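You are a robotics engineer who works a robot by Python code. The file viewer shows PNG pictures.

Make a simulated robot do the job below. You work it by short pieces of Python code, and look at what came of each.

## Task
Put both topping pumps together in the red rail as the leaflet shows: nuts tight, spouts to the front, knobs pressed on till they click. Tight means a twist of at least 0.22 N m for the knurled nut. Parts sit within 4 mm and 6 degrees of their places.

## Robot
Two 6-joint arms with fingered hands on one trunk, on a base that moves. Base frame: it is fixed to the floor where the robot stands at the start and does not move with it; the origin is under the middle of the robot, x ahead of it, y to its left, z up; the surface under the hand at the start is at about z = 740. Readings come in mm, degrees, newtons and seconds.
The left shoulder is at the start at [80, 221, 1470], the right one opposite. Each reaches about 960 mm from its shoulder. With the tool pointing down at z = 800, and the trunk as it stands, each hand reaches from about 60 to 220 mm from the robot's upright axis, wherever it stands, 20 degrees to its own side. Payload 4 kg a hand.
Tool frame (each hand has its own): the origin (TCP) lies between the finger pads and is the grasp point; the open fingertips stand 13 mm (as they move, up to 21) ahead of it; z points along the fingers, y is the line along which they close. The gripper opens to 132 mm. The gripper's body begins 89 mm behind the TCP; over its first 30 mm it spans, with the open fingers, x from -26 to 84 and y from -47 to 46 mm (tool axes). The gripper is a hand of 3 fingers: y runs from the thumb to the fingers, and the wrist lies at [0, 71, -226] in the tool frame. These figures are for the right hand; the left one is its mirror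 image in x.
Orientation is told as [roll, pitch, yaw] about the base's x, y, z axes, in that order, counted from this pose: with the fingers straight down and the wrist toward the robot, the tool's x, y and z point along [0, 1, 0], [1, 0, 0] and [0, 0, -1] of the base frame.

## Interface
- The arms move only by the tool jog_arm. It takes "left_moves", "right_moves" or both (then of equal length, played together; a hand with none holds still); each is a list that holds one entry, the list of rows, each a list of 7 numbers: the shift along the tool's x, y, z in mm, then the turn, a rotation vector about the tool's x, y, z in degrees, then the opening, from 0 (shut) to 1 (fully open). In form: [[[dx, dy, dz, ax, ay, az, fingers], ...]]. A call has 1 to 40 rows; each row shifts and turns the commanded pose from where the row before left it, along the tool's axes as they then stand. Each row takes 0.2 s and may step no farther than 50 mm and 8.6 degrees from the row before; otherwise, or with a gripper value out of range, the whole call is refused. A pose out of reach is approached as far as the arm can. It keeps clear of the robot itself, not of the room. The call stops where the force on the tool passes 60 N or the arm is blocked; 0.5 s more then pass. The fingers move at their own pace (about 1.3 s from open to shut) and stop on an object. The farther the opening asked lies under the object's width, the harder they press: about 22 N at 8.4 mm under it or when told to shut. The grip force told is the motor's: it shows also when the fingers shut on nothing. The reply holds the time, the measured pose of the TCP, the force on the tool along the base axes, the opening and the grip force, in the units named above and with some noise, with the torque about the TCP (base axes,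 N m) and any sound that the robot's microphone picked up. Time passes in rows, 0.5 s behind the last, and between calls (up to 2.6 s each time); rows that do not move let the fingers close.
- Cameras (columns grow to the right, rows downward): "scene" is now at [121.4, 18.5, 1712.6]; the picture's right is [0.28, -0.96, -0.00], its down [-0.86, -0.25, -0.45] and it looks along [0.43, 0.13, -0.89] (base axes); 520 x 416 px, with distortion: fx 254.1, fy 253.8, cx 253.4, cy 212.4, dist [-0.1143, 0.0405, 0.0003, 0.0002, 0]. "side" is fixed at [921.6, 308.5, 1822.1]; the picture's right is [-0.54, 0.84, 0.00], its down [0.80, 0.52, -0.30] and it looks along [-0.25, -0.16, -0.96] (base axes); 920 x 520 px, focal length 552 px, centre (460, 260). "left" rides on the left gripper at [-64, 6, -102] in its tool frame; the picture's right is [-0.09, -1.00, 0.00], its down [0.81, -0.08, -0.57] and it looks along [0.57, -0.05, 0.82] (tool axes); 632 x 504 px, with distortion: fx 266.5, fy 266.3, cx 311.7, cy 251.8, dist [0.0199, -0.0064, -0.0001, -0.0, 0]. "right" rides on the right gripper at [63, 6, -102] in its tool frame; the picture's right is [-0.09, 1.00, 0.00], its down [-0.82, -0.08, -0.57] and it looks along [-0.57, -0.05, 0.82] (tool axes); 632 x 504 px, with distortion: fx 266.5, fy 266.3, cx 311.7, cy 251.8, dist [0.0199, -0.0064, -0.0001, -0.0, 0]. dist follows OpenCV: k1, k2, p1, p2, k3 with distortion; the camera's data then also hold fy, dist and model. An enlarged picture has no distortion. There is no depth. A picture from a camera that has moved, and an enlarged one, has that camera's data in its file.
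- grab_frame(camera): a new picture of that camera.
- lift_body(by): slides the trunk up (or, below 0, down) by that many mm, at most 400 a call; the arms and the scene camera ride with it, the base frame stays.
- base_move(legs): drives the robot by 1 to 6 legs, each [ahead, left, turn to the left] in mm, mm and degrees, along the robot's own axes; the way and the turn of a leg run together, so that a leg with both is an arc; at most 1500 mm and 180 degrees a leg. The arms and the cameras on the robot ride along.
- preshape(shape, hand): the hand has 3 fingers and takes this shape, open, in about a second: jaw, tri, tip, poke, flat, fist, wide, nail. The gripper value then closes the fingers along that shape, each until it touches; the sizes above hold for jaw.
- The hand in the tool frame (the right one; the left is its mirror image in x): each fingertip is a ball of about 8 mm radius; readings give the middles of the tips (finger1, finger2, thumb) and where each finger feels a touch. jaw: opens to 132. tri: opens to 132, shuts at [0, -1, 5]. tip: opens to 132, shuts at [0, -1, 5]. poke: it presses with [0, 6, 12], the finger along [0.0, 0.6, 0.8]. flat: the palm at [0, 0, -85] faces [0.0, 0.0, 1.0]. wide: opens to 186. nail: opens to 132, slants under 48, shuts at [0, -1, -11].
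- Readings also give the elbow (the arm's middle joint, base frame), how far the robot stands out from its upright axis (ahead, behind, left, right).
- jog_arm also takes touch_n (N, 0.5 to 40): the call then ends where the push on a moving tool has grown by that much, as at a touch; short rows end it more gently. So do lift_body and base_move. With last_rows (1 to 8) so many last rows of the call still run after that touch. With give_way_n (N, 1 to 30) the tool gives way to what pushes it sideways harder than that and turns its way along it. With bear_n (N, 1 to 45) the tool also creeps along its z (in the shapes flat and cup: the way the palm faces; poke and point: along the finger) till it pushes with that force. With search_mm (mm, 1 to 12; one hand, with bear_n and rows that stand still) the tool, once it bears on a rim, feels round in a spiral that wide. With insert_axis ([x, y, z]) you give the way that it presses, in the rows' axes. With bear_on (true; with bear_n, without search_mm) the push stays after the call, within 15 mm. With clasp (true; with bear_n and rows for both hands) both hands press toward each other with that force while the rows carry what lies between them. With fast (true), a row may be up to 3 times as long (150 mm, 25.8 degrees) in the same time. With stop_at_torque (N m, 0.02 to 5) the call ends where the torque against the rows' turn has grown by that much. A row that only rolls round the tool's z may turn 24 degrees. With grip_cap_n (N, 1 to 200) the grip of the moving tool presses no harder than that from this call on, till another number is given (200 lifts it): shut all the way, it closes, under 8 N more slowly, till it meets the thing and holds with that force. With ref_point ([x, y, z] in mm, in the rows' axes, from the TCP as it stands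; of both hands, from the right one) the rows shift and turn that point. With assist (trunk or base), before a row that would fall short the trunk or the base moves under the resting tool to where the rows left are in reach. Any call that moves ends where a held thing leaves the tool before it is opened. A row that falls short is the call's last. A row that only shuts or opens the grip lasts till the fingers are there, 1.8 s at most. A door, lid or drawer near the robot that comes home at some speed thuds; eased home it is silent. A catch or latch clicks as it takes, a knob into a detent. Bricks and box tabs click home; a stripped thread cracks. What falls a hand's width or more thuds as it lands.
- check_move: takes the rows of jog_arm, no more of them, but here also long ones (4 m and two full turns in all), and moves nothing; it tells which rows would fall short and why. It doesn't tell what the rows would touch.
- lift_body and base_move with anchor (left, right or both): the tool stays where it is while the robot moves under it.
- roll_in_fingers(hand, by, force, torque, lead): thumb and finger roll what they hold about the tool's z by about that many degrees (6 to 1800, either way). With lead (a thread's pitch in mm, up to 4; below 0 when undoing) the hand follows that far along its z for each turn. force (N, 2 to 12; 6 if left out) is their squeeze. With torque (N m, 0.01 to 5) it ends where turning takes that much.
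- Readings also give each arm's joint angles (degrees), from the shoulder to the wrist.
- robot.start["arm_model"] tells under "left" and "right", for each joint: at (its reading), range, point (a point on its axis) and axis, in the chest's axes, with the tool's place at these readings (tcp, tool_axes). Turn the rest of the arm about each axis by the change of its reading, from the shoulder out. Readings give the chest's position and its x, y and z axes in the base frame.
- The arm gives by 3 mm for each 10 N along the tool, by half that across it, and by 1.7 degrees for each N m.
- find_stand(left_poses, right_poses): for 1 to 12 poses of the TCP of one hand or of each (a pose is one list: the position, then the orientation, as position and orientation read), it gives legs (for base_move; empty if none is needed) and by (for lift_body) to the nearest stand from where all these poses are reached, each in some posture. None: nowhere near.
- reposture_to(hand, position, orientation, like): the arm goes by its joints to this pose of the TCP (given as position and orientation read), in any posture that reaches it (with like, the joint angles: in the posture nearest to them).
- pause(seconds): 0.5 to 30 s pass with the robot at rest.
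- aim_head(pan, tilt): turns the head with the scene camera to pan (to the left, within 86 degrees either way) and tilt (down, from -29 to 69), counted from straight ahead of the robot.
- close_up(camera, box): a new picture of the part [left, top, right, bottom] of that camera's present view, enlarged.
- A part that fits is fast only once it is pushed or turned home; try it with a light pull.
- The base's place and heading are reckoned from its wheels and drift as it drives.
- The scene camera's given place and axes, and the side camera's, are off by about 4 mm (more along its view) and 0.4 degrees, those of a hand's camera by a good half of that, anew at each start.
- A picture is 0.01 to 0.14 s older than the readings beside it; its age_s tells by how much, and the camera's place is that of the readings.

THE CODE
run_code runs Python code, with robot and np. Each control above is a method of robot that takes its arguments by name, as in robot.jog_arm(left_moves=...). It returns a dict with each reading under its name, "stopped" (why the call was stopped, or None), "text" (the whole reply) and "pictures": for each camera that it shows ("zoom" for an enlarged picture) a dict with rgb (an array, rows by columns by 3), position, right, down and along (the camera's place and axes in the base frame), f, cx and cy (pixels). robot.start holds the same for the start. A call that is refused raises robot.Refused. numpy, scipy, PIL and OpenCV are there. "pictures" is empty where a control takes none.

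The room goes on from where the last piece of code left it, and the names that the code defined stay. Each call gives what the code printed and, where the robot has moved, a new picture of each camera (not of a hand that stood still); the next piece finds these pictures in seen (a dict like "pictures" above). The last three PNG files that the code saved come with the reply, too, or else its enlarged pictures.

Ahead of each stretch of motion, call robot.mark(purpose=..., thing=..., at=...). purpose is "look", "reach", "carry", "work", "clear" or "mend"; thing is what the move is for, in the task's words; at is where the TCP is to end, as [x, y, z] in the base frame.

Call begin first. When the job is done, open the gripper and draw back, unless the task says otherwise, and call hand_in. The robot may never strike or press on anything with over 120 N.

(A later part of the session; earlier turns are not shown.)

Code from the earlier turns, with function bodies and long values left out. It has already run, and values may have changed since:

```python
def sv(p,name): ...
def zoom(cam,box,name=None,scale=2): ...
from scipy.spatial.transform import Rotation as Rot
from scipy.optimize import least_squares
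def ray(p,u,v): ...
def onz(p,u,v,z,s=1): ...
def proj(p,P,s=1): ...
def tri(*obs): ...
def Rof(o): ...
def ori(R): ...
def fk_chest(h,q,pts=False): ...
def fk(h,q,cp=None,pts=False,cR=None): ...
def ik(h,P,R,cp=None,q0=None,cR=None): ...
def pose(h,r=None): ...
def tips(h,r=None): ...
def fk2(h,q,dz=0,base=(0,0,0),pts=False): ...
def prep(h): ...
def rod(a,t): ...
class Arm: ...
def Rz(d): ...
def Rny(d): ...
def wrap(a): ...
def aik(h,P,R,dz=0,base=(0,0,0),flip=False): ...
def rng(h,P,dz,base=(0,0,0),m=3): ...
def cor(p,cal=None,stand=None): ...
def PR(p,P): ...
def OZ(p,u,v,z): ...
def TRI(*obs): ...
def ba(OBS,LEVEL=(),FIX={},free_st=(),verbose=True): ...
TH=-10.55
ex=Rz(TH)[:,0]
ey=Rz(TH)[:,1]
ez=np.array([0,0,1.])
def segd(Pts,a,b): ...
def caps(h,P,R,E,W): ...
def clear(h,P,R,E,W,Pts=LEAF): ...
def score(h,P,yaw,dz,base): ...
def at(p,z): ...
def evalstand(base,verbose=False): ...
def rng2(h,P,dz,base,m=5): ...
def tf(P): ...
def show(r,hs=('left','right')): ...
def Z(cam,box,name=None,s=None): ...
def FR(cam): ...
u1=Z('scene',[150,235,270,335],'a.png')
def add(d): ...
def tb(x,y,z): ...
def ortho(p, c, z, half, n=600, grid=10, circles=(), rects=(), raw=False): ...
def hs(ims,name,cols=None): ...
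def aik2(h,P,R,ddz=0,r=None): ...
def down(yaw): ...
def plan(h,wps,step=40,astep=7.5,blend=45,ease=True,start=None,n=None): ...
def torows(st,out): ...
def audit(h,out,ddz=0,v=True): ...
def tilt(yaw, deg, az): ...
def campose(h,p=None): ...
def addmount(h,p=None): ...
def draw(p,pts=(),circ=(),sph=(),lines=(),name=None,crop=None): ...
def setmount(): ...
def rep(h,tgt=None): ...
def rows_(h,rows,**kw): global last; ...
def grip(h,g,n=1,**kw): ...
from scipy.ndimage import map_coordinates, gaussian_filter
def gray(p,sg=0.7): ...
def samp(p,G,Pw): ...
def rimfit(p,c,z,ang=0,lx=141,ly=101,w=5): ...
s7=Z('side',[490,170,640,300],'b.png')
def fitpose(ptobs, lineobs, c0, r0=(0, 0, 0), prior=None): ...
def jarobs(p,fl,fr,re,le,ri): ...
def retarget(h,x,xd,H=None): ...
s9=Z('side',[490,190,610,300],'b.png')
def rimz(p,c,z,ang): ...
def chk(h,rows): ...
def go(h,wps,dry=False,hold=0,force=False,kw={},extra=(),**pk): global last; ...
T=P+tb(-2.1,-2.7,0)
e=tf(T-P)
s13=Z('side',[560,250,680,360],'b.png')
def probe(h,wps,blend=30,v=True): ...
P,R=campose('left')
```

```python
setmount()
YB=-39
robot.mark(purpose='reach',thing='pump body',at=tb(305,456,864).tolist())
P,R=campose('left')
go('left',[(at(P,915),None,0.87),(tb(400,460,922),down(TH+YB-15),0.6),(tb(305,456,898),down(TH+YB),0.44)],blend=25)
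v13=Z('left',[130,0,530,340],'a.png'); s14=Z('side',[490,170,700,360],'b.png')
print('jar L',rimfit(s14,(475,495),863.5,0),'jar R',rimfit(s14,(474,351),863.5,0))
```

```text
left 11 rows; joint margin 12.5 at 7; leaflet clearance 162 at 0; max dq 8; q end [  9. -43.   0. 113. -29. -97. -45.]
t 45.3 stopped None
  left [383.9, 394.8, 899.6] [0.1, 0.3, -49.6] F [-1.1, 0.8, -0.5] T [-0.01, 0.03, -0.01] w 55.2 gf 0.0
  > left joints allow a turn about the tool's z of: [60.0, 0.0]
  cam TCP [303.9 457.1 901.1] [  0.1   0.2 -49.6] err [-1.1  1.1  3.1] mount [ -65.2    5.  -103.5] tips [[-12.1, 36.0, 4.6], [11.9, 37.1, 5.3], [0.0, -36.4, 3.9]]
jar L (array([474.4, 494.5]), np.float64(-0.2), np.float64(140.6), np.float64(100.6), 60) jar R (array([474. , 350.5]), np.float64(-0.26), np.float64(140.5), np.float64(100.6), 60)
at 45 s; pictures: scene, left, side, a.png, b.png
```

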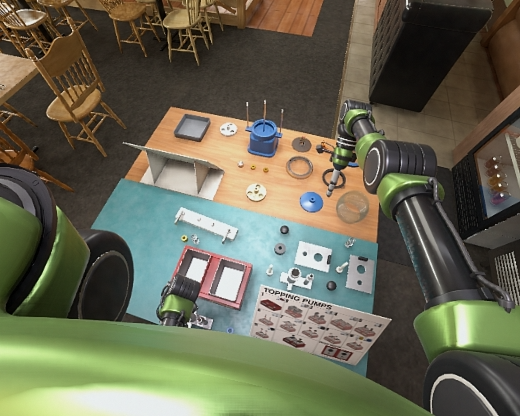

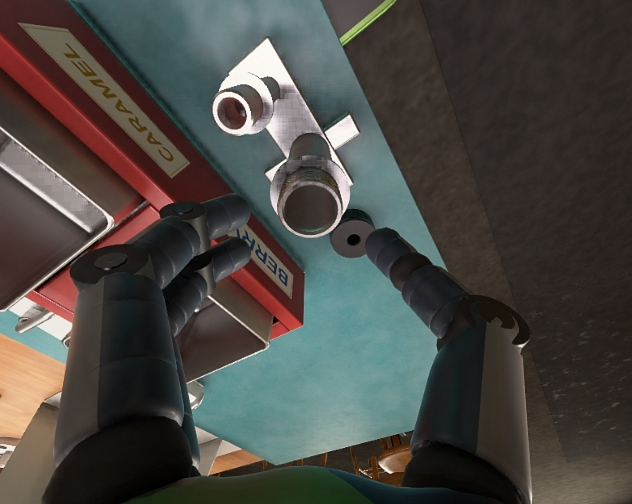

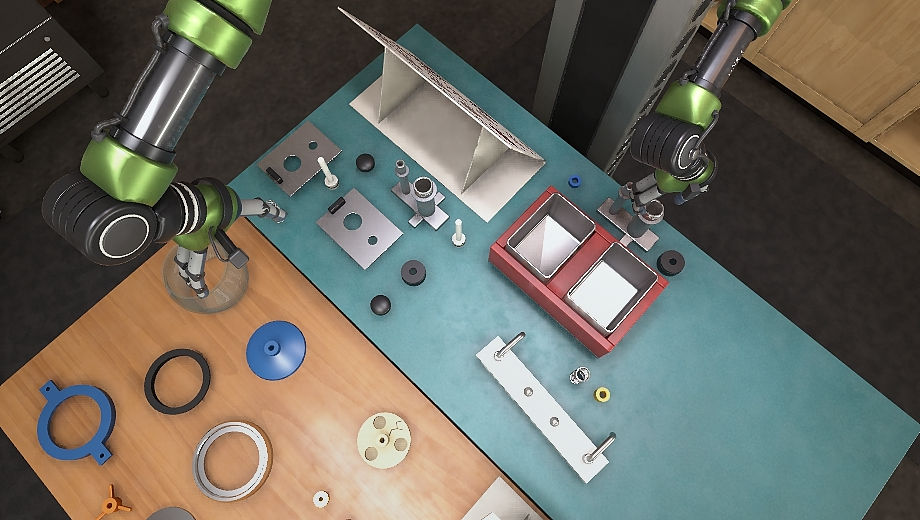

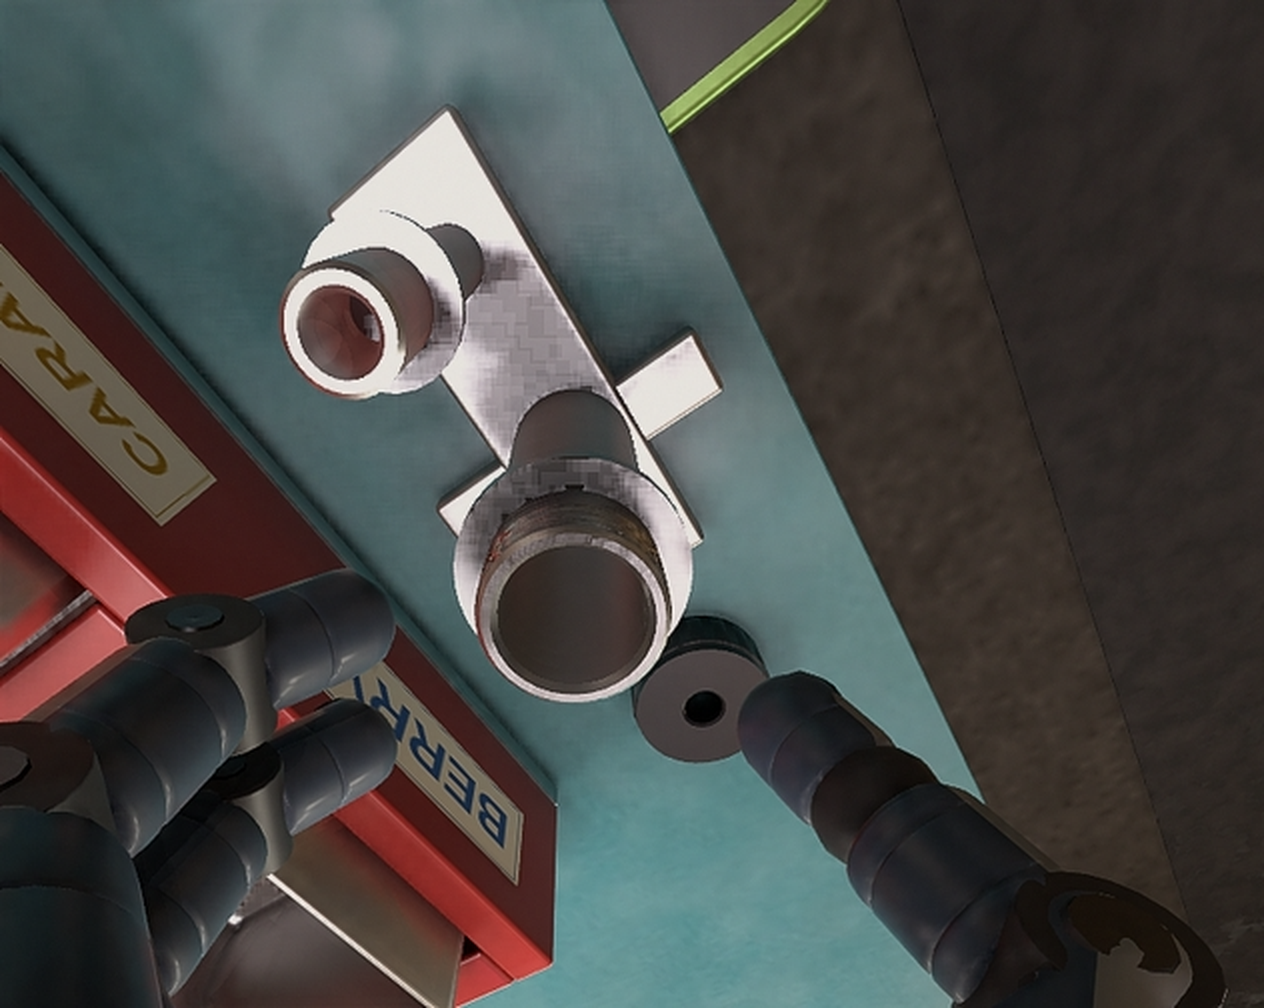

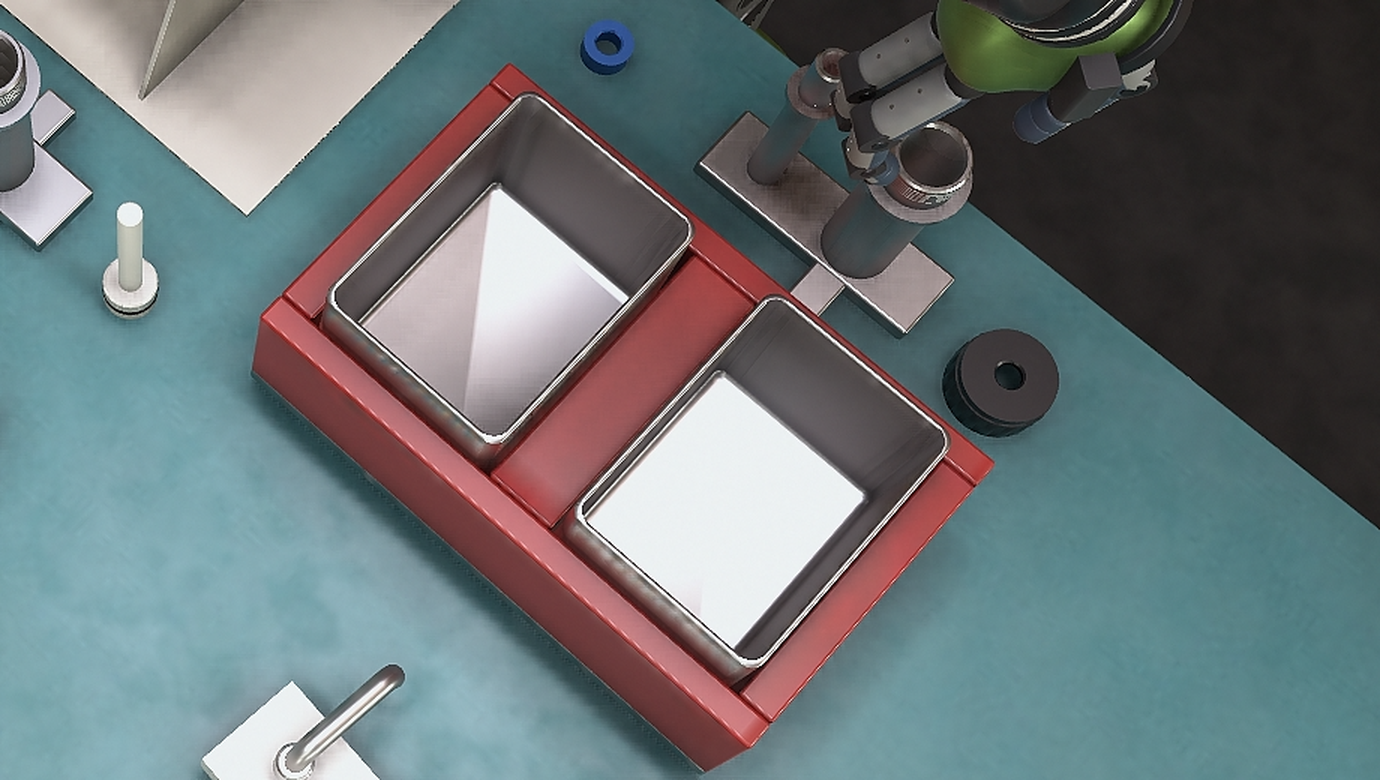

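```python
def circfit(p,c,z,r,w=1.5,sign=0,arc=None,ch=None,ret=False,n=72):
    """edge circle on the level plane z (table coords); sign +1: brighter outward"""
    G=gray(p) if ch is None else gaussian_filter(np.asarray(p['rgb']).astype(float)@np.array(ch),0.7)
    c=np.array(c[:2],float)
    for it in range(3):
        a=np.linspace(0,2*np.pi,n,endpoint=False) if arc is None else np.radians(np.linspace(*arc,n))
        o=np.linspace(-w,w,61)
        xy=c+(r+o)[None,:,None]*np.stack([np.cos(a),np.sin(a)],1)[:,None,:]
        V=samp(p,G,xy[...,:1]*ex+xy[...,1:]*ey+ez*z); D=np.gradient(V,axis=1); D=np.abs(D) if sign==0 else D*sign
        ok=~np.isnan(D).any(1); D=np.nan_to_num(D); i=D.argmax(1); s=D.max(1); ok&=(s>0.25*np.percentile(s[ok],70))&(i>0)&(i<60)
        pts=xy[np.arange(len(a)),i][ok]
        f=least_squares(lambda x:np.linalg.norm(pts-x[:2],axis=1)-x[2],np.r_[c,r],loss='cauchy',f_scale=.15)
        c=f.x[:2]; r=f.x[2]; w=max(w*.6,0.6)
    return (c,r,int((np.abs(f.fun)<.3).sum()))
def fmt(t): return '(%.1f, %.1f) r %.2f n %d'%(t[0][0],t[0][1],t[1],t[2])
for nme,o in dict(cyl=((v13,573,617),(s7,1226,224),(u1,281,647)),tube=((v13,341,332),(s7,1081,96),(u1,411,689)),
  pTF=((v13,447,108),(s7,955,162)),pTF2=((v13,447,108),(s14,747,112)),pTB=((v13,333,215),(u1,536,682),(s14,698,163)),pCF=((v13,697,542),(s7,1255,408)),pCB=((s7,1183,487),(s14,904,330)),
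  xF1=((v13,691,334),(u1,292,758)),xB1=((v13,441,507),(u1,406,573))).items():
    t=TRI(*o); print(nme,tf(t[0]),t[1])
for n_,(u,v) in dict(pTF=(447,108),pTB=(333,215),pCF=(697,542),xF1=(691,334),xF2=(719,390),xB1=(441,507)).items(): print(n_,tf(OZ(v13,u,v,753)))
print('pCB',tf(OZ(s7,1183,487,753)),tf(OZ(s7,1255,408,753)),tf(OZ(s7,955,162,753)),tf(OZ(s9,1019,141,753)))
hs([ortho(v13,(305,456),868,30,grid=10),ortho(v13,(305,396.5),877.3,30,grid=10),ortho(s7,(305,456),868,30,grid=10),ortho(s7,(305,396.5),877.3,30,grid=10)],'a.png',2)
```

```text
cyl [303.8 456.1 867.4] [0.7, 0.3, 0.9]
tube [304.2 396.6 874.9] [0.6, 0.0, 0.6]
pTF [283.5 370.2 751.4] [0.2, 0.2]
pTF2 [283.7 370.1 749.9] [0.2, 0.2]
pTB [323.6 370.5 751. ] [0.8, 1.0, 0.7]
pCF [285.7 502.7 752.3] [0.0, 0.0]
pCB [ 848.5  470.1 1820.6] [0.0, 0.0]
xF1 [267.8 405.4 976.8] [3.3, 3.3]
xB1 [352.6 449.8 739.3] [0.2, 0.2]
pTF [283.4 370.3 753. ]
pTB [322.3 370.9 753. ]
pCF [285.6 502.5 753. ]
xF1 [257.5 447.7 753. ]
xF2 [257.9 465.2 753. ]
xB1 [348. 447. 753.]
pCB [325.7 502.1 753. ] [286.1 502.7 753. ] [284.4 370.5 753. ] [325.7 369.4 753. ]
at 45 s; pictures: a.png
```

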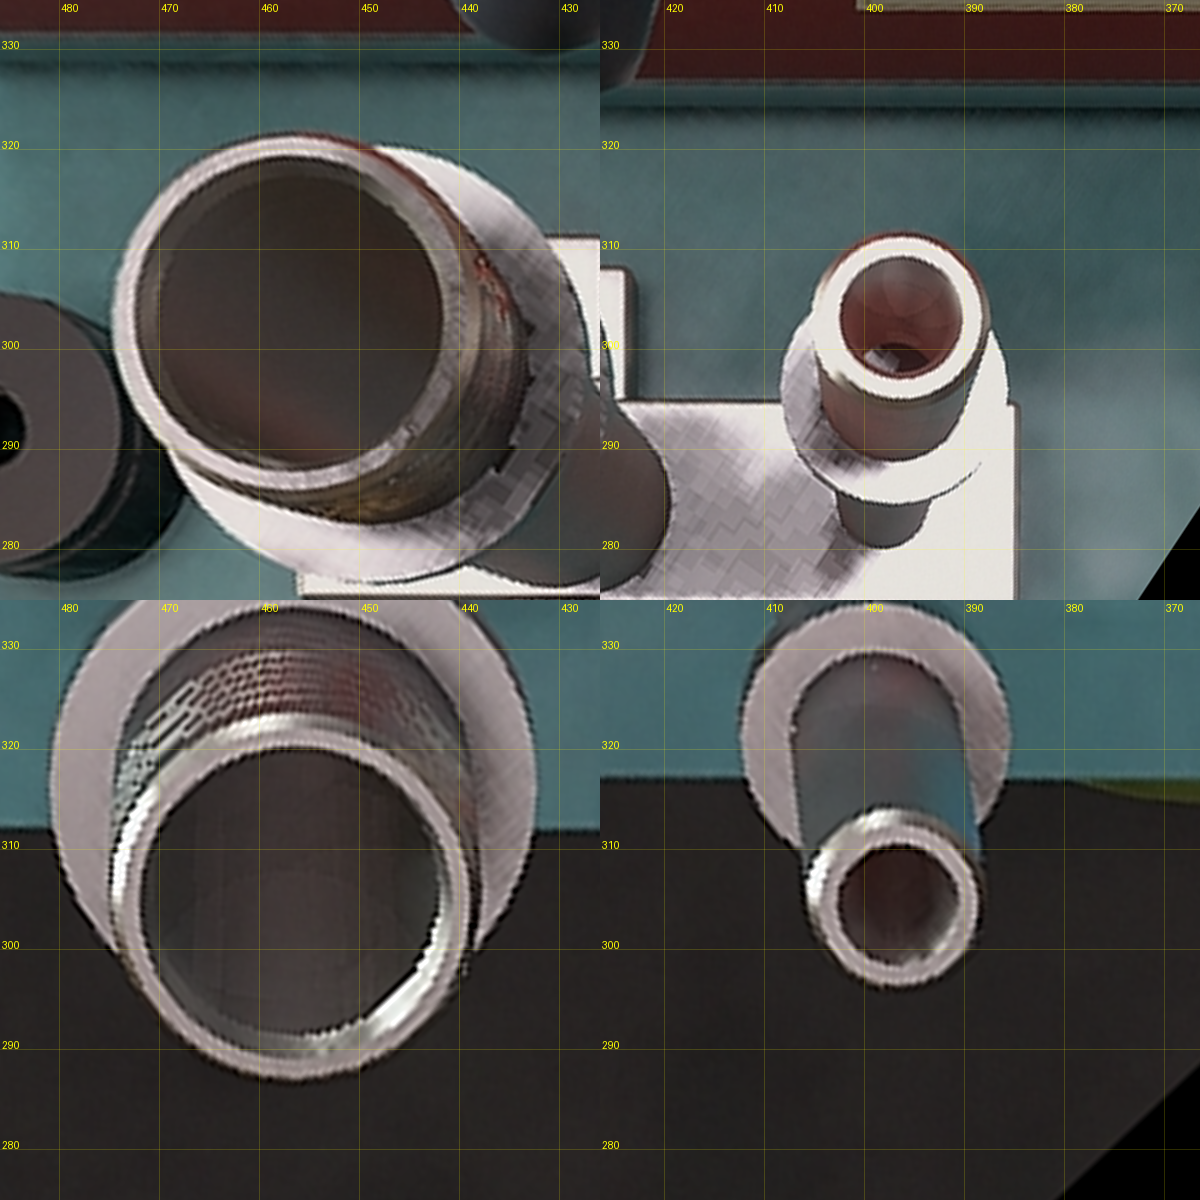

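```python
R=down(TH+YB); C=tb(303.9,456.8,0)
go('left',[(at(C,861)-1.5*R[:,1],R,0.44)],step=14,hold=1,extra=[[0,0,0,0,0,0,0.0]])
v14=Z('left',[130,0,530,340]); H0=campose('left')
robot.mark(purpose='carry',thing='pump body',at=tb(494,495,876).tolist())
rows_('left',[[0,0,-4,0,0,0,0],[0,0,-8,0,0,0,0],[0,0,-6,0,0,0,0]]+[[0,0,0,0,0,0,0]]*2)
v15=Z('left',[130,0,530,340])
hs([draw(v14),draw(v15)],'a.png')
```

```text
left 5 rows; joint margin 18.1 at 0; leaflet clearance 169 at 4; max dq 2; q end [ 11. -41.   0. 105. -30. -92. -44.]
t 48.6 stopped None
  left [382.7, 392.9, 859.9] [-0.3, -0.4, -49.6] F [0.5, -1.1, 0.8] T [-0.23, -0.18, 0.09] w 32.0 gf 22.1
  > left_touch: [[-7.5, 23.2, 13.8], [7.5, 24.9, 14.9], [0.9, -16.9, 2.6]]
  > left joints allow a turn about the tool's z of: [60.0, 0.0]
  cam TCP [303.6 456.1 860.4] [ -0.3  -0.5 -49.6] err [ 0.9 -1.7 -0.6] mount [ -64.     4.6 -102.6] tips [[-11.6, 23.4, 4.9], [12.0, 24.8, 5.9], [0.1, -23.0, 3.1]]
t 49.9 stopped None
  left [382.4, 393.2, 877.1] [-0.3, 0.0, -49.6] F [0.7, -0.1, -4.1] T [0.07, 0.01, 0.01] w 31.2 gf 21.7
  > left_touch: [[-9.8, 18.2, 5.8], [8.7, 26.4, 14.6], [1.3, -15.6, 4.3]]
  > left joints allow a turn about the tool's z of: [60.0, 0.0]
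  cam TCP [303.8 457.8 877.6] [ -0.3  -0.1 -49.7]  mount [ -62.5    4.1 -102.6] tips [[-12.6, 23.2, 4.9], [12.1, 27.0, 5.7], [0.1, -22.1, 3.4]]
at 50 s; pictures: scene, left, side
```

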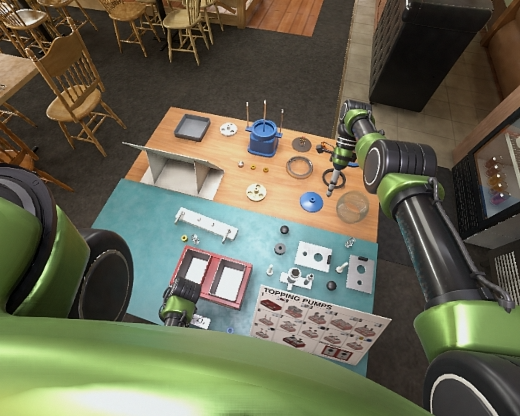

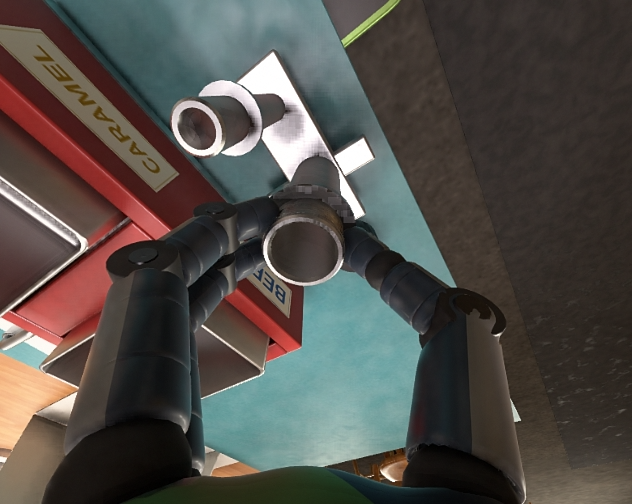

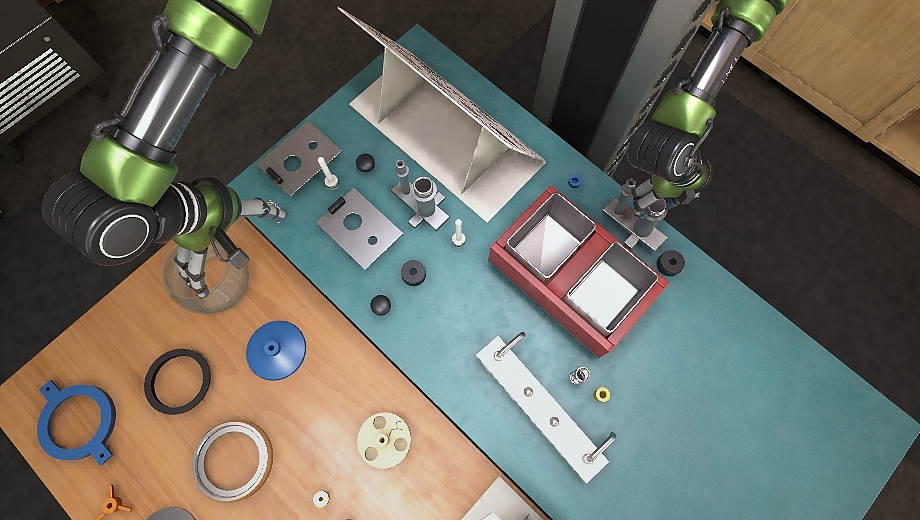

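```python
draw(v15,name='a.png'); s15=Z('side',[585,160,685,260],'b.png'); u8=Z('scene',[165,290,225,338],'c.png')
```

```text
at 50 s; pictures: a.png, b.png, c.png
```

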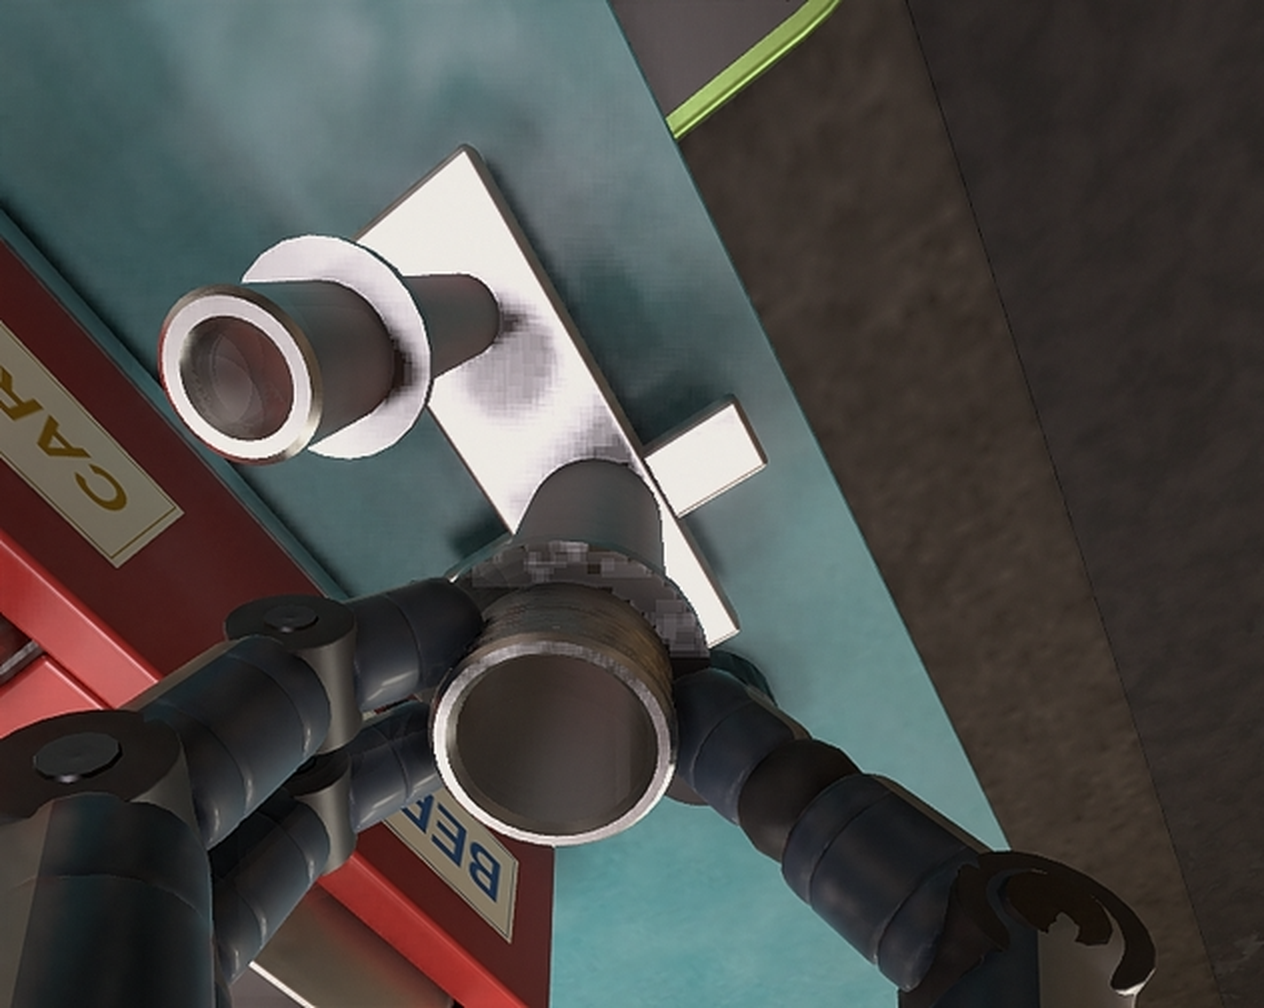

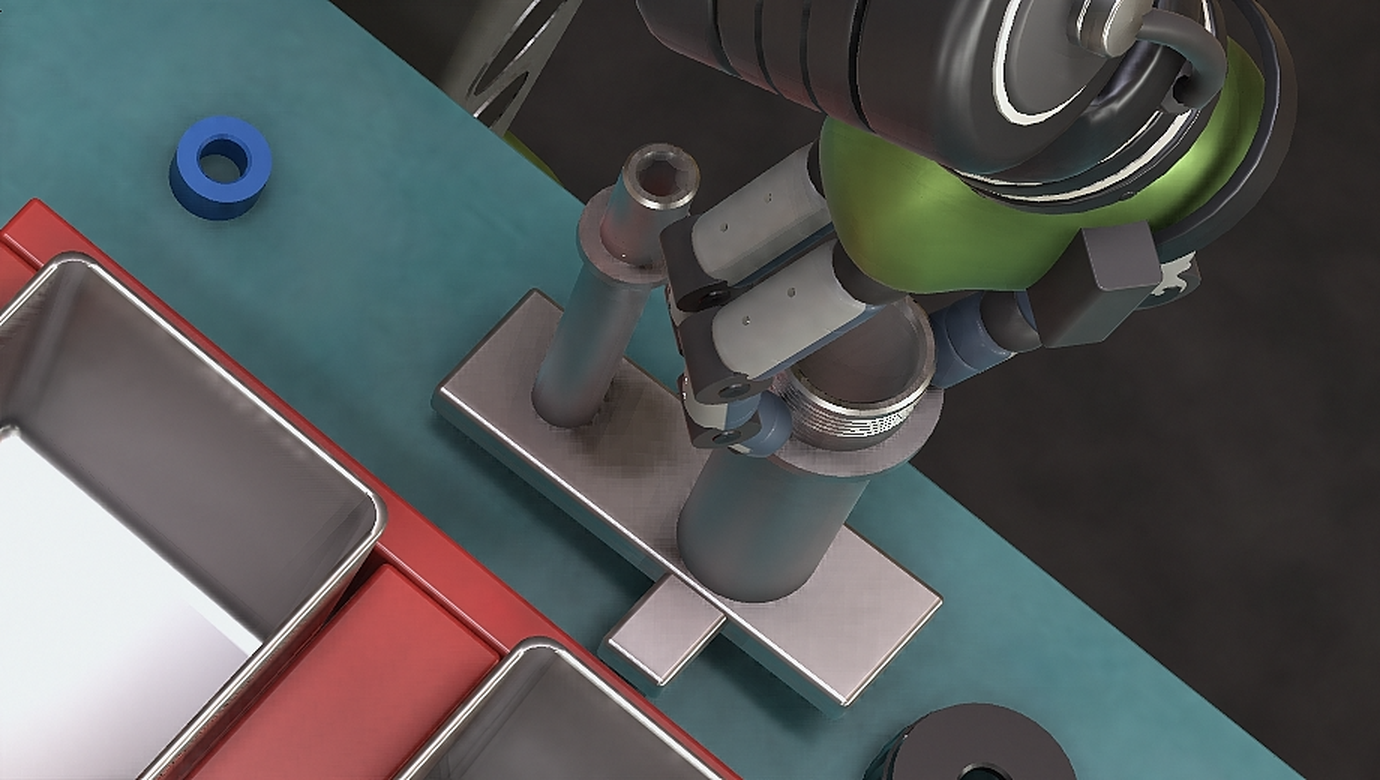

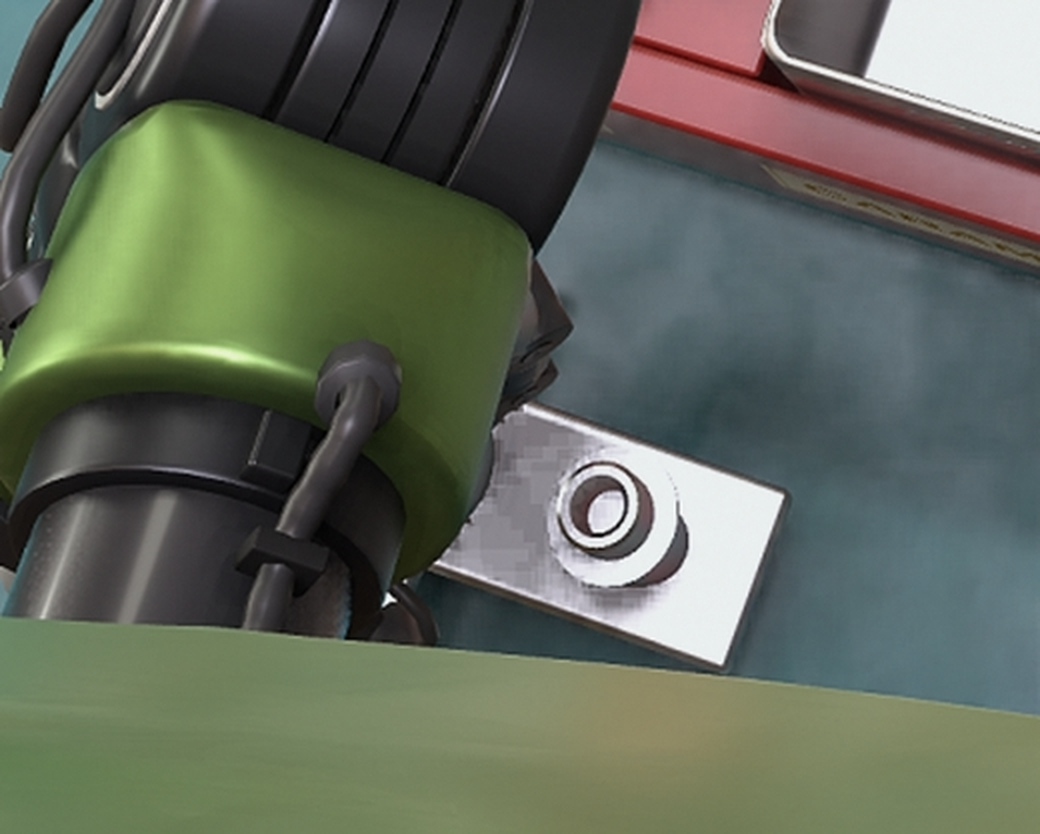

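```python
zp=-116
BM=dict(cyl=(0,0,0),tube=(-60,0,8.2),pTF=(-86.2,20.2,zp),pTB=(-86.2,-20.2,zp),pCF=(46.2,20.2,zp),pCB=(46.2,-20.2,zp),xF1=(-8.7,46.2,zp),xF2=(8.7,46.2,zp),xB1=(-8.7,-46.2,zp),xB2=(8.7,-46.2,zp))
def bodyfit(obs,c0,r0):
    x,e,Wf=fitpose([(p,BM[n],u,v) for p,d in obs for n,(u,v) in d.items()],[],c0,r0)
    print('pose',x,'euler',Rot.from_rotvec(np.radians(x[3:])).as_euler('xyz',degrees=True),'rms %.2f'%e); return x,Wf
x0,Wf=bodyfit([(v13,dict(cyl=(573,617),tube=(341,332),pTF=(447,108),pTB=(333,215),pCF=(697,542),xF1=(691,334),xF2=(719,390),xB1=(441,507))),(s7,dict(cyl=(1226,224),tube=(1081,96),pTF=(955,162),pCF=(1255,408),pCB=(1183,487)))],(304,456,868),(0,0,89))
x1,Wf=bodyfit([(v15,dict(cyl=(552,743),tube=(237,377),pTF=(464,151),pCF=(737,630),xF1=(731,405),xF2=(764,463)))],(304,456,885),(0,0,89))
x1,Wf=bodyfit([(v15,dict(cyl=(552,743),tube=(237,377),pTF=(464,151),pCF=(737,630),xF1=(731,405),xF2=(764,463))),(s15,dict(tube=(661,176),pTF=(536,289),pTB=(438,389),pCF=(942,600),pCB=(845,705),xB1=(606,640),xB2=(662,685))),(u8,dict(tube=(599,507),pTB=(787,494),pTF=(723,667)))],(304,456,885),(0,0,89))
HB=campose('left'); xB=x1
BF=[(-86.5,20.5,-123.5),(-86.5,-20.5,-123.5),(46.5,20.5,-123.5),(46.5,-20.5,-123.5),(0,46.5,-123.5),(0,-46.5,-123.5)]
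print(Wf(BF))
```

```text
pose [304.  456.2 866.5   0.1  -0.2  89.4] euler [-0.  -0.2 89.4] rms 0.44
pose [306.1 455.5 885.    5.3  -3.7  89.1] euler [ 1.1 -5.7 89.1] rms 0.22
pose [306.2 455.3 886.5   5.1  -3.3  88.8] euler [ 1.2 -5.4 88.8] rms 0.37
[[281.5 381.3 755.8]
 [322.5 380.5 755. ]
 [284.3 513.7 768.3]
 [325.3 512.9 767.5]
 [257.3 467.9 764.5]
 [350.3 466.1 762.6]]
at 50 s; pictures: none, as the robot has not moved
```

```python
setmount()
def rt(h,x,H,pos,yaw): return retarget(h,x,[*pos,0,0,yaw],H)
wps=[rt('left',xB,HB,(308,452,995),80),rt('left',xB,HB,(410,455,1003),38),rt('left',xB,HB,(494.4,494.7,997),0)]
ok=go('left',wps,blend=20,step=30,astep=6,dry=True)
if ok:
    go('left',wps,blend=20,step=30,astep=6)
    v16=Z('left',[130,0,530,340],'a.png'); s16=Z('side',[550,215,700,345],'b.png'); u9=Z('scene',[160,235,240,315],'c.png')
```

```text
left 19 rows; joint margin 15.7 at 5; leaflet clearance 184 at 0; max dq 7; q end [  14.  -28.    0.  123.  -26.  -69. -139.]
  check: left hand would fall short: row 2, 3, 4 (row 2: the arm would meet the robot's body; short by 9.0 mm and 1.0 degrees; another posture of the arm reaches the last pose; with assist the robot looks for a place from which the rows are in reach)
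at 50 s; pictures: scene, side
```

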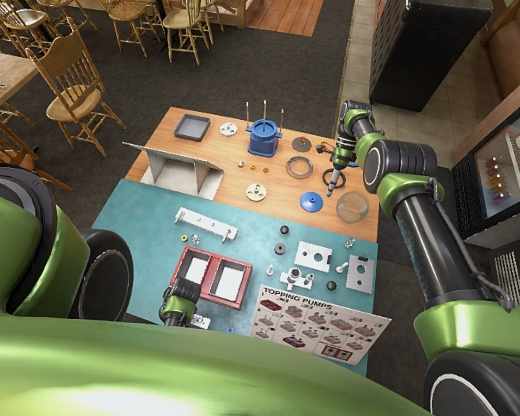

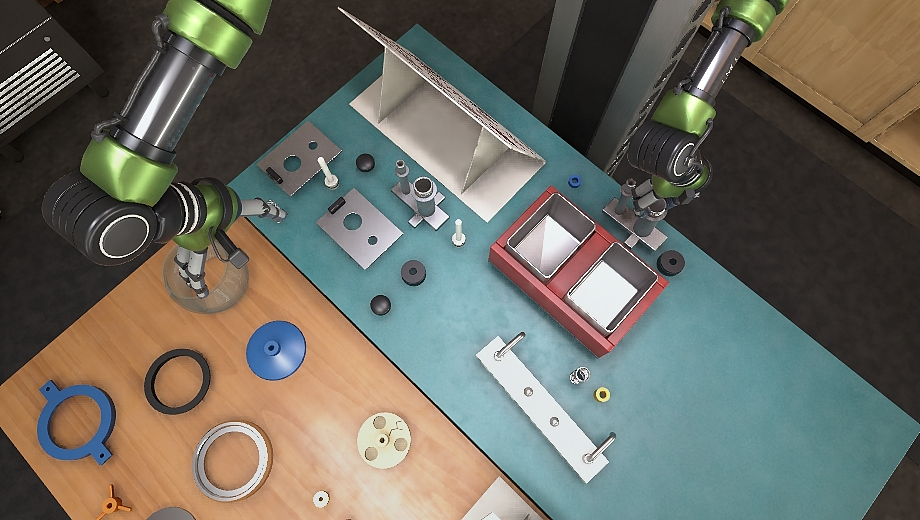

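```python
wps=[rt('left',xB,HB,(311,428,995),80),rt('left',xB,HB,(410,435,1003),42),rt('left',xB,HB,(494.4,494.7,997),0)]
ok=go('left',wps,blend=20,step=30,astep=6,dry=True)
if ok:
    go('left',wps,blend=20,step=30,astep=6)
    v16=Z('left',[130,0,530,340],'a.png'); s16=Z('side',[550,215,700,345],'b.png'); u9=Z('scene',[160,235,240,315],'c.png')
```

```text
left 19 rows; joint margin 7.9 at 4; leaflet clearance 181 at 0; max dq 8; q end [  14.  -28.    0.  123.  -26.  -69. -139.]
  check: every row is in reach
left 19 rows; joint margin 7.9 at 4; leaflet clearance 181 at 0; max dq 8; q end [  14.  -28.    0.  123.  -26.  -69. -139.]
t 54.1 stopped None
  left [578.9, 397.2, 987.6] [-3.8, -4.3, -138.3] F [-0.3, 0.5, -3.0] T [-0.01, -0.08, 0.01] w 30.9 gf 21.8
  > left_touch: [[-10.0, 16.6, 5.8], [8.1, 25.5, 13.9], [1.1, -17.0, 3.5]]
  > left joints allow a turn about the tool's z of: [10.0, -70.0]
  cam TCP [495.9 494.6 987.4] [  -3.7   -4.3 -138.3] err [-0.2 -2.3 -0.5] mount [ -63.     6.9 -101.7] tips [[-11.6, 20.3, 4.8], [11.4, 24.6, 6.7], [-0.6, -23.4, 2.9]]
at 54 s; pictures: scene, left, side, a.png, b.png, c.png
```

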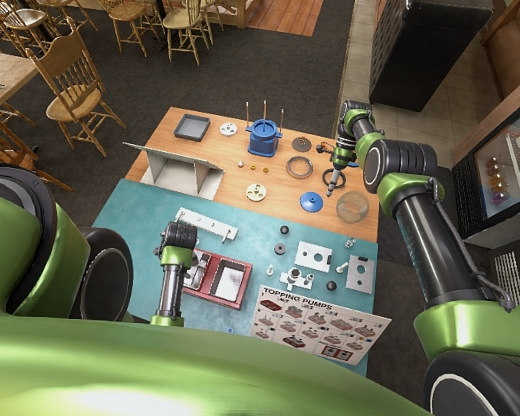

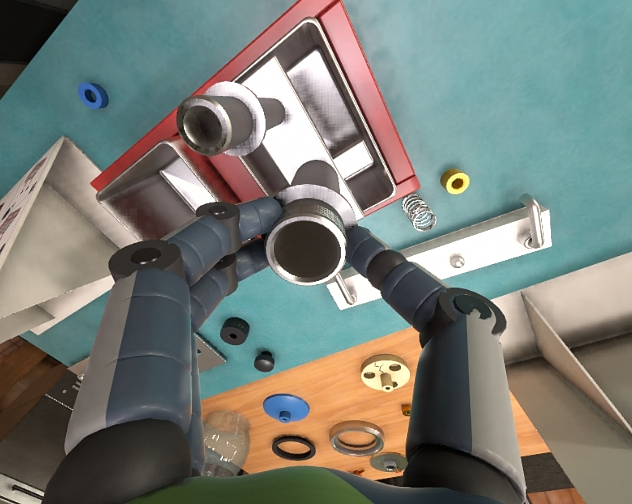

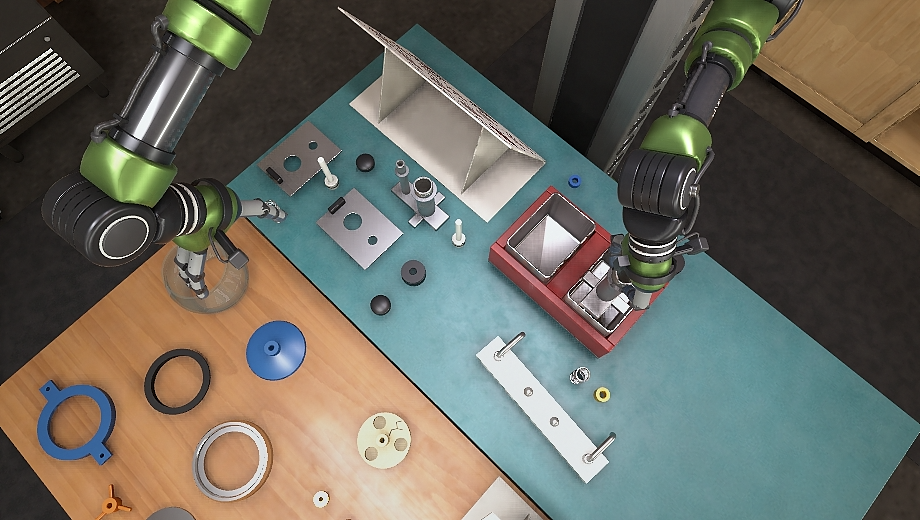

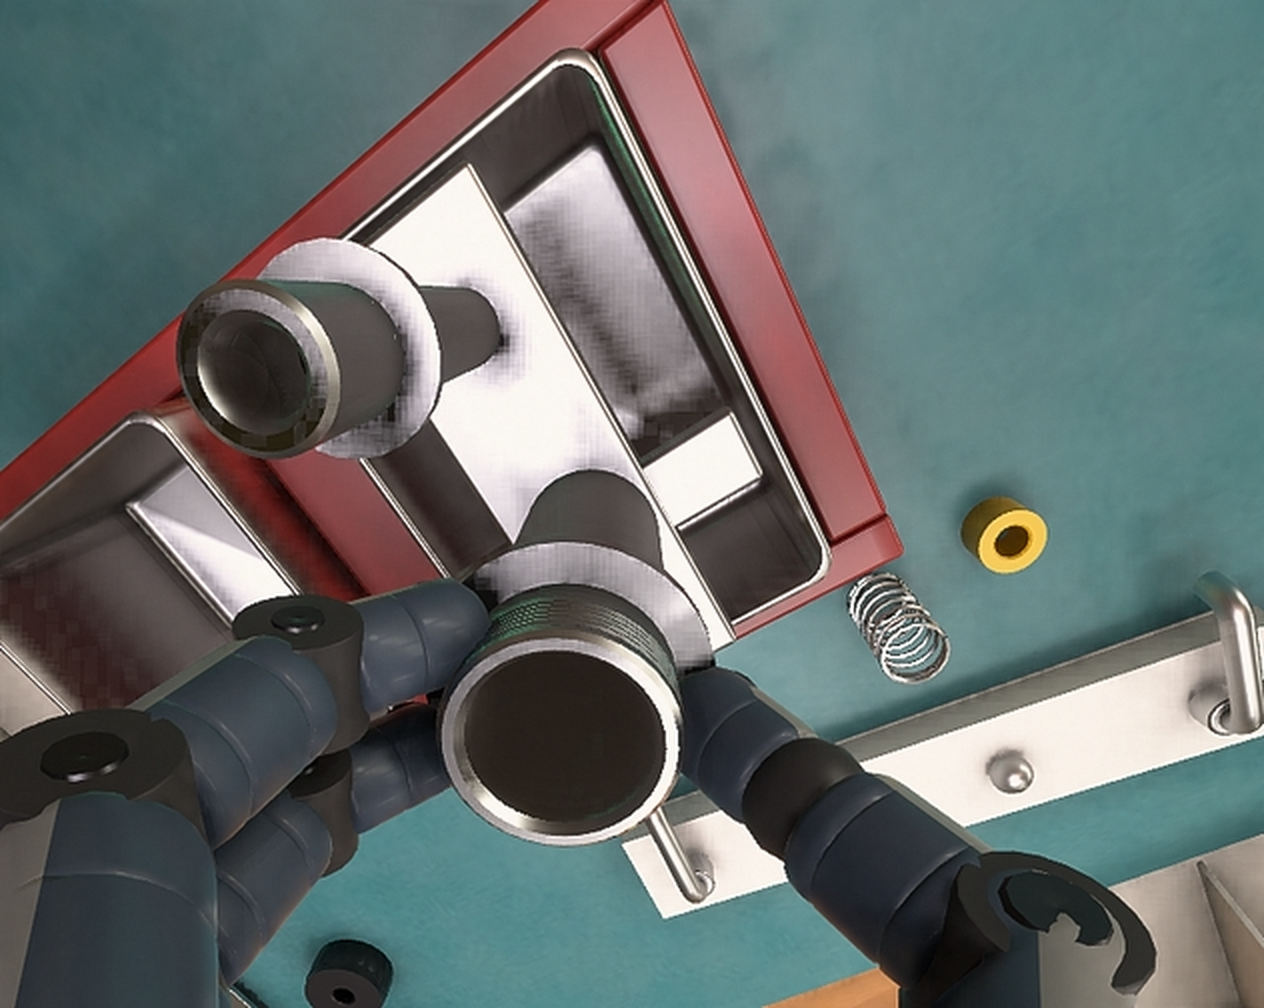

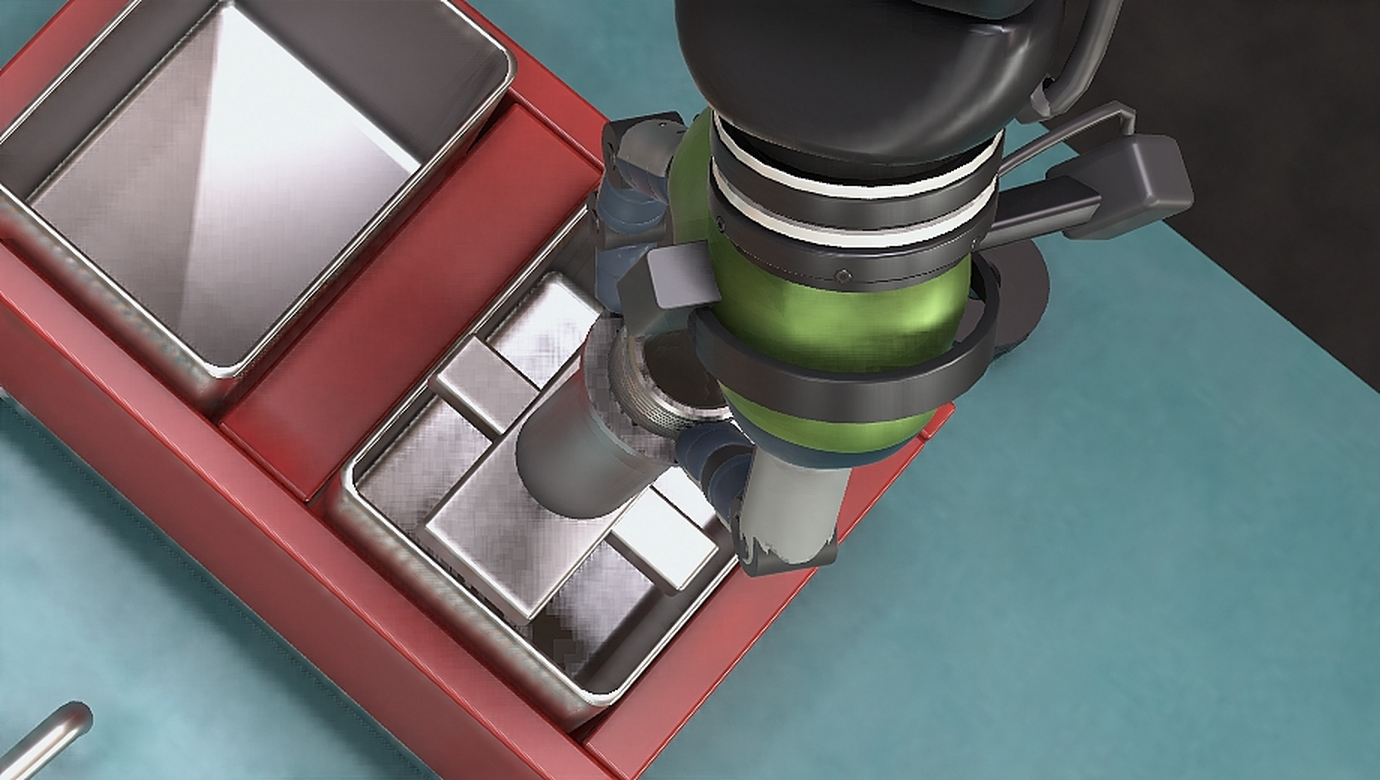

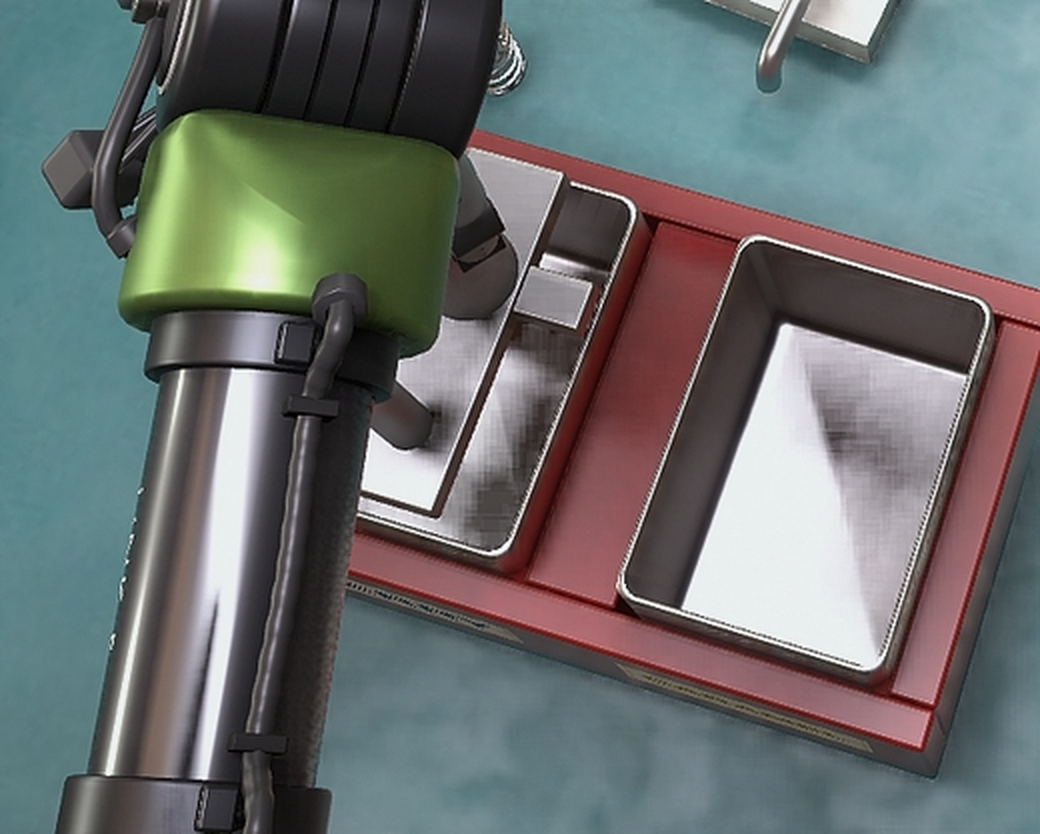

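```python
x2,Wf=bodyfit([(v16,dict(cyl=(561,742),tube=(256,371),pTF=(469,165),pCF=(733,640),xF1=(729,414),xF2=(760,474)))],(494,495,997),(0,0,0)); print(Wf(BF))
print('jar by hand cam',rimfit(v16,(474.4,494.6),863.5,0,140.4,100.5,w=4))
x2,Wf=bodyfit([(v16,dict(cyl=(561,742),tube=(256,371),pTF=(469,165),pCF=(733,640),xF1=(729,414),xF2=(760,474))),(s16,dict(pCF=(527,619),pCB=(426,524),xF2=(680,589),xF1=(717,549),xB2=(437,376),xB1=(474,336))),(u9,dict(pCB=(561,175),pTB=(434,512),xB2=(590,283),xB1=(574,327)))],(494,495,997),(0,0,0)); print(Wf(BF))
print('jar side',rimfit(s16,(474.4,494.6),863.5,0,140.4,100.5,w=3),'scene',rimfit(u9,(474.4,494.6),863.5,0,140.4,100.5,w=3))
```

```text
pose [494.9 493.6 994.8  -1.5  -1.1  -0.2] euler [-1.5 -1.1 -0.2] rms 0.22
[[410.8 511.1 869.1]
 [410.7 470.1 870.2]
 [543.8 510.6 871.7]
 [543.6 469.7 872.7]
 [497.4 536.8 870.1]
 [497.  443.8 872.6]]
jar by hand cam (array([474.7, 493.6]), np.float64(-0.27), np.float64(140.8), np.float64(100.8), 42)
pose [494.7 494.5 995.9  -1.5  -1.3   0. ] euler [-1.5 -1.3  0. ] rms 0.51
[[411.  511.6 870. ]
 [411.  470.6 871.1]
 [543.9 511.7 873. ]
 [543.9 470.7 874. ]
 [497.4 537.7 871.2]
 [497.4 444.7 873.7]]
jar side (array([473.8, 494.3]), np.float64(-0.2), np.float64(141.6), np.float64(100.6), 39) scene (array([475.3, 493. ]), np.float64(-0.25), np.float64(140.4), np.float64(97.7), 29)
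at 54 s; pictures: none, as the robot has not moved
```

```python
x2=np.array([494.8,494.3,995.7,-1.5,-1.2,-0.1])
go('left',[retarget('left',x2,[494.5,494.3,992,0.15,0.1,-0.2])],hold=1)
v17=Z('left',[130,0,530,340],'a.png'); s17=Z('side',[550,215,700,345],'b.png'); u10=Z('scene',[160,235,240,315],'c.png')
```

```text
left 1 rows; joint margin 25.6 at 0; leaflet clearance 230 at 0; max dq 3; q end [  11.  -28.    0.  121.  -28.  -70. -137.]
t 54.7 stopped None
  left [577.9, 397.5, 984.9] [-5.9, -3.6, -138.2] F [0.6, 0.3, -4.0] T [-0.02, -0.08, 0.02] w 30.9 gf 22.2
  > left_touch: [[-10.2, 16.7, 4.8], [8.0, 24.5, 14.2], [0.8, -17.6, 3.4]]
  > left joints allow a turn about the tool's z of: [20.0, -70.0]
  cam TCP [492.9 496.8 984.6] [  -5.8   -3.6 -138.2] err [-2.5  1.9  1. ] mount [ -65.7    6.4 -101.5] tips [[-11.6, 20.3, 4.8], [11.4, 24.6, 6.7], [-0.6, -23.4, 2.9]]
at 55 s; pictures: scene, left, side, a.png, b.png, c.png
```

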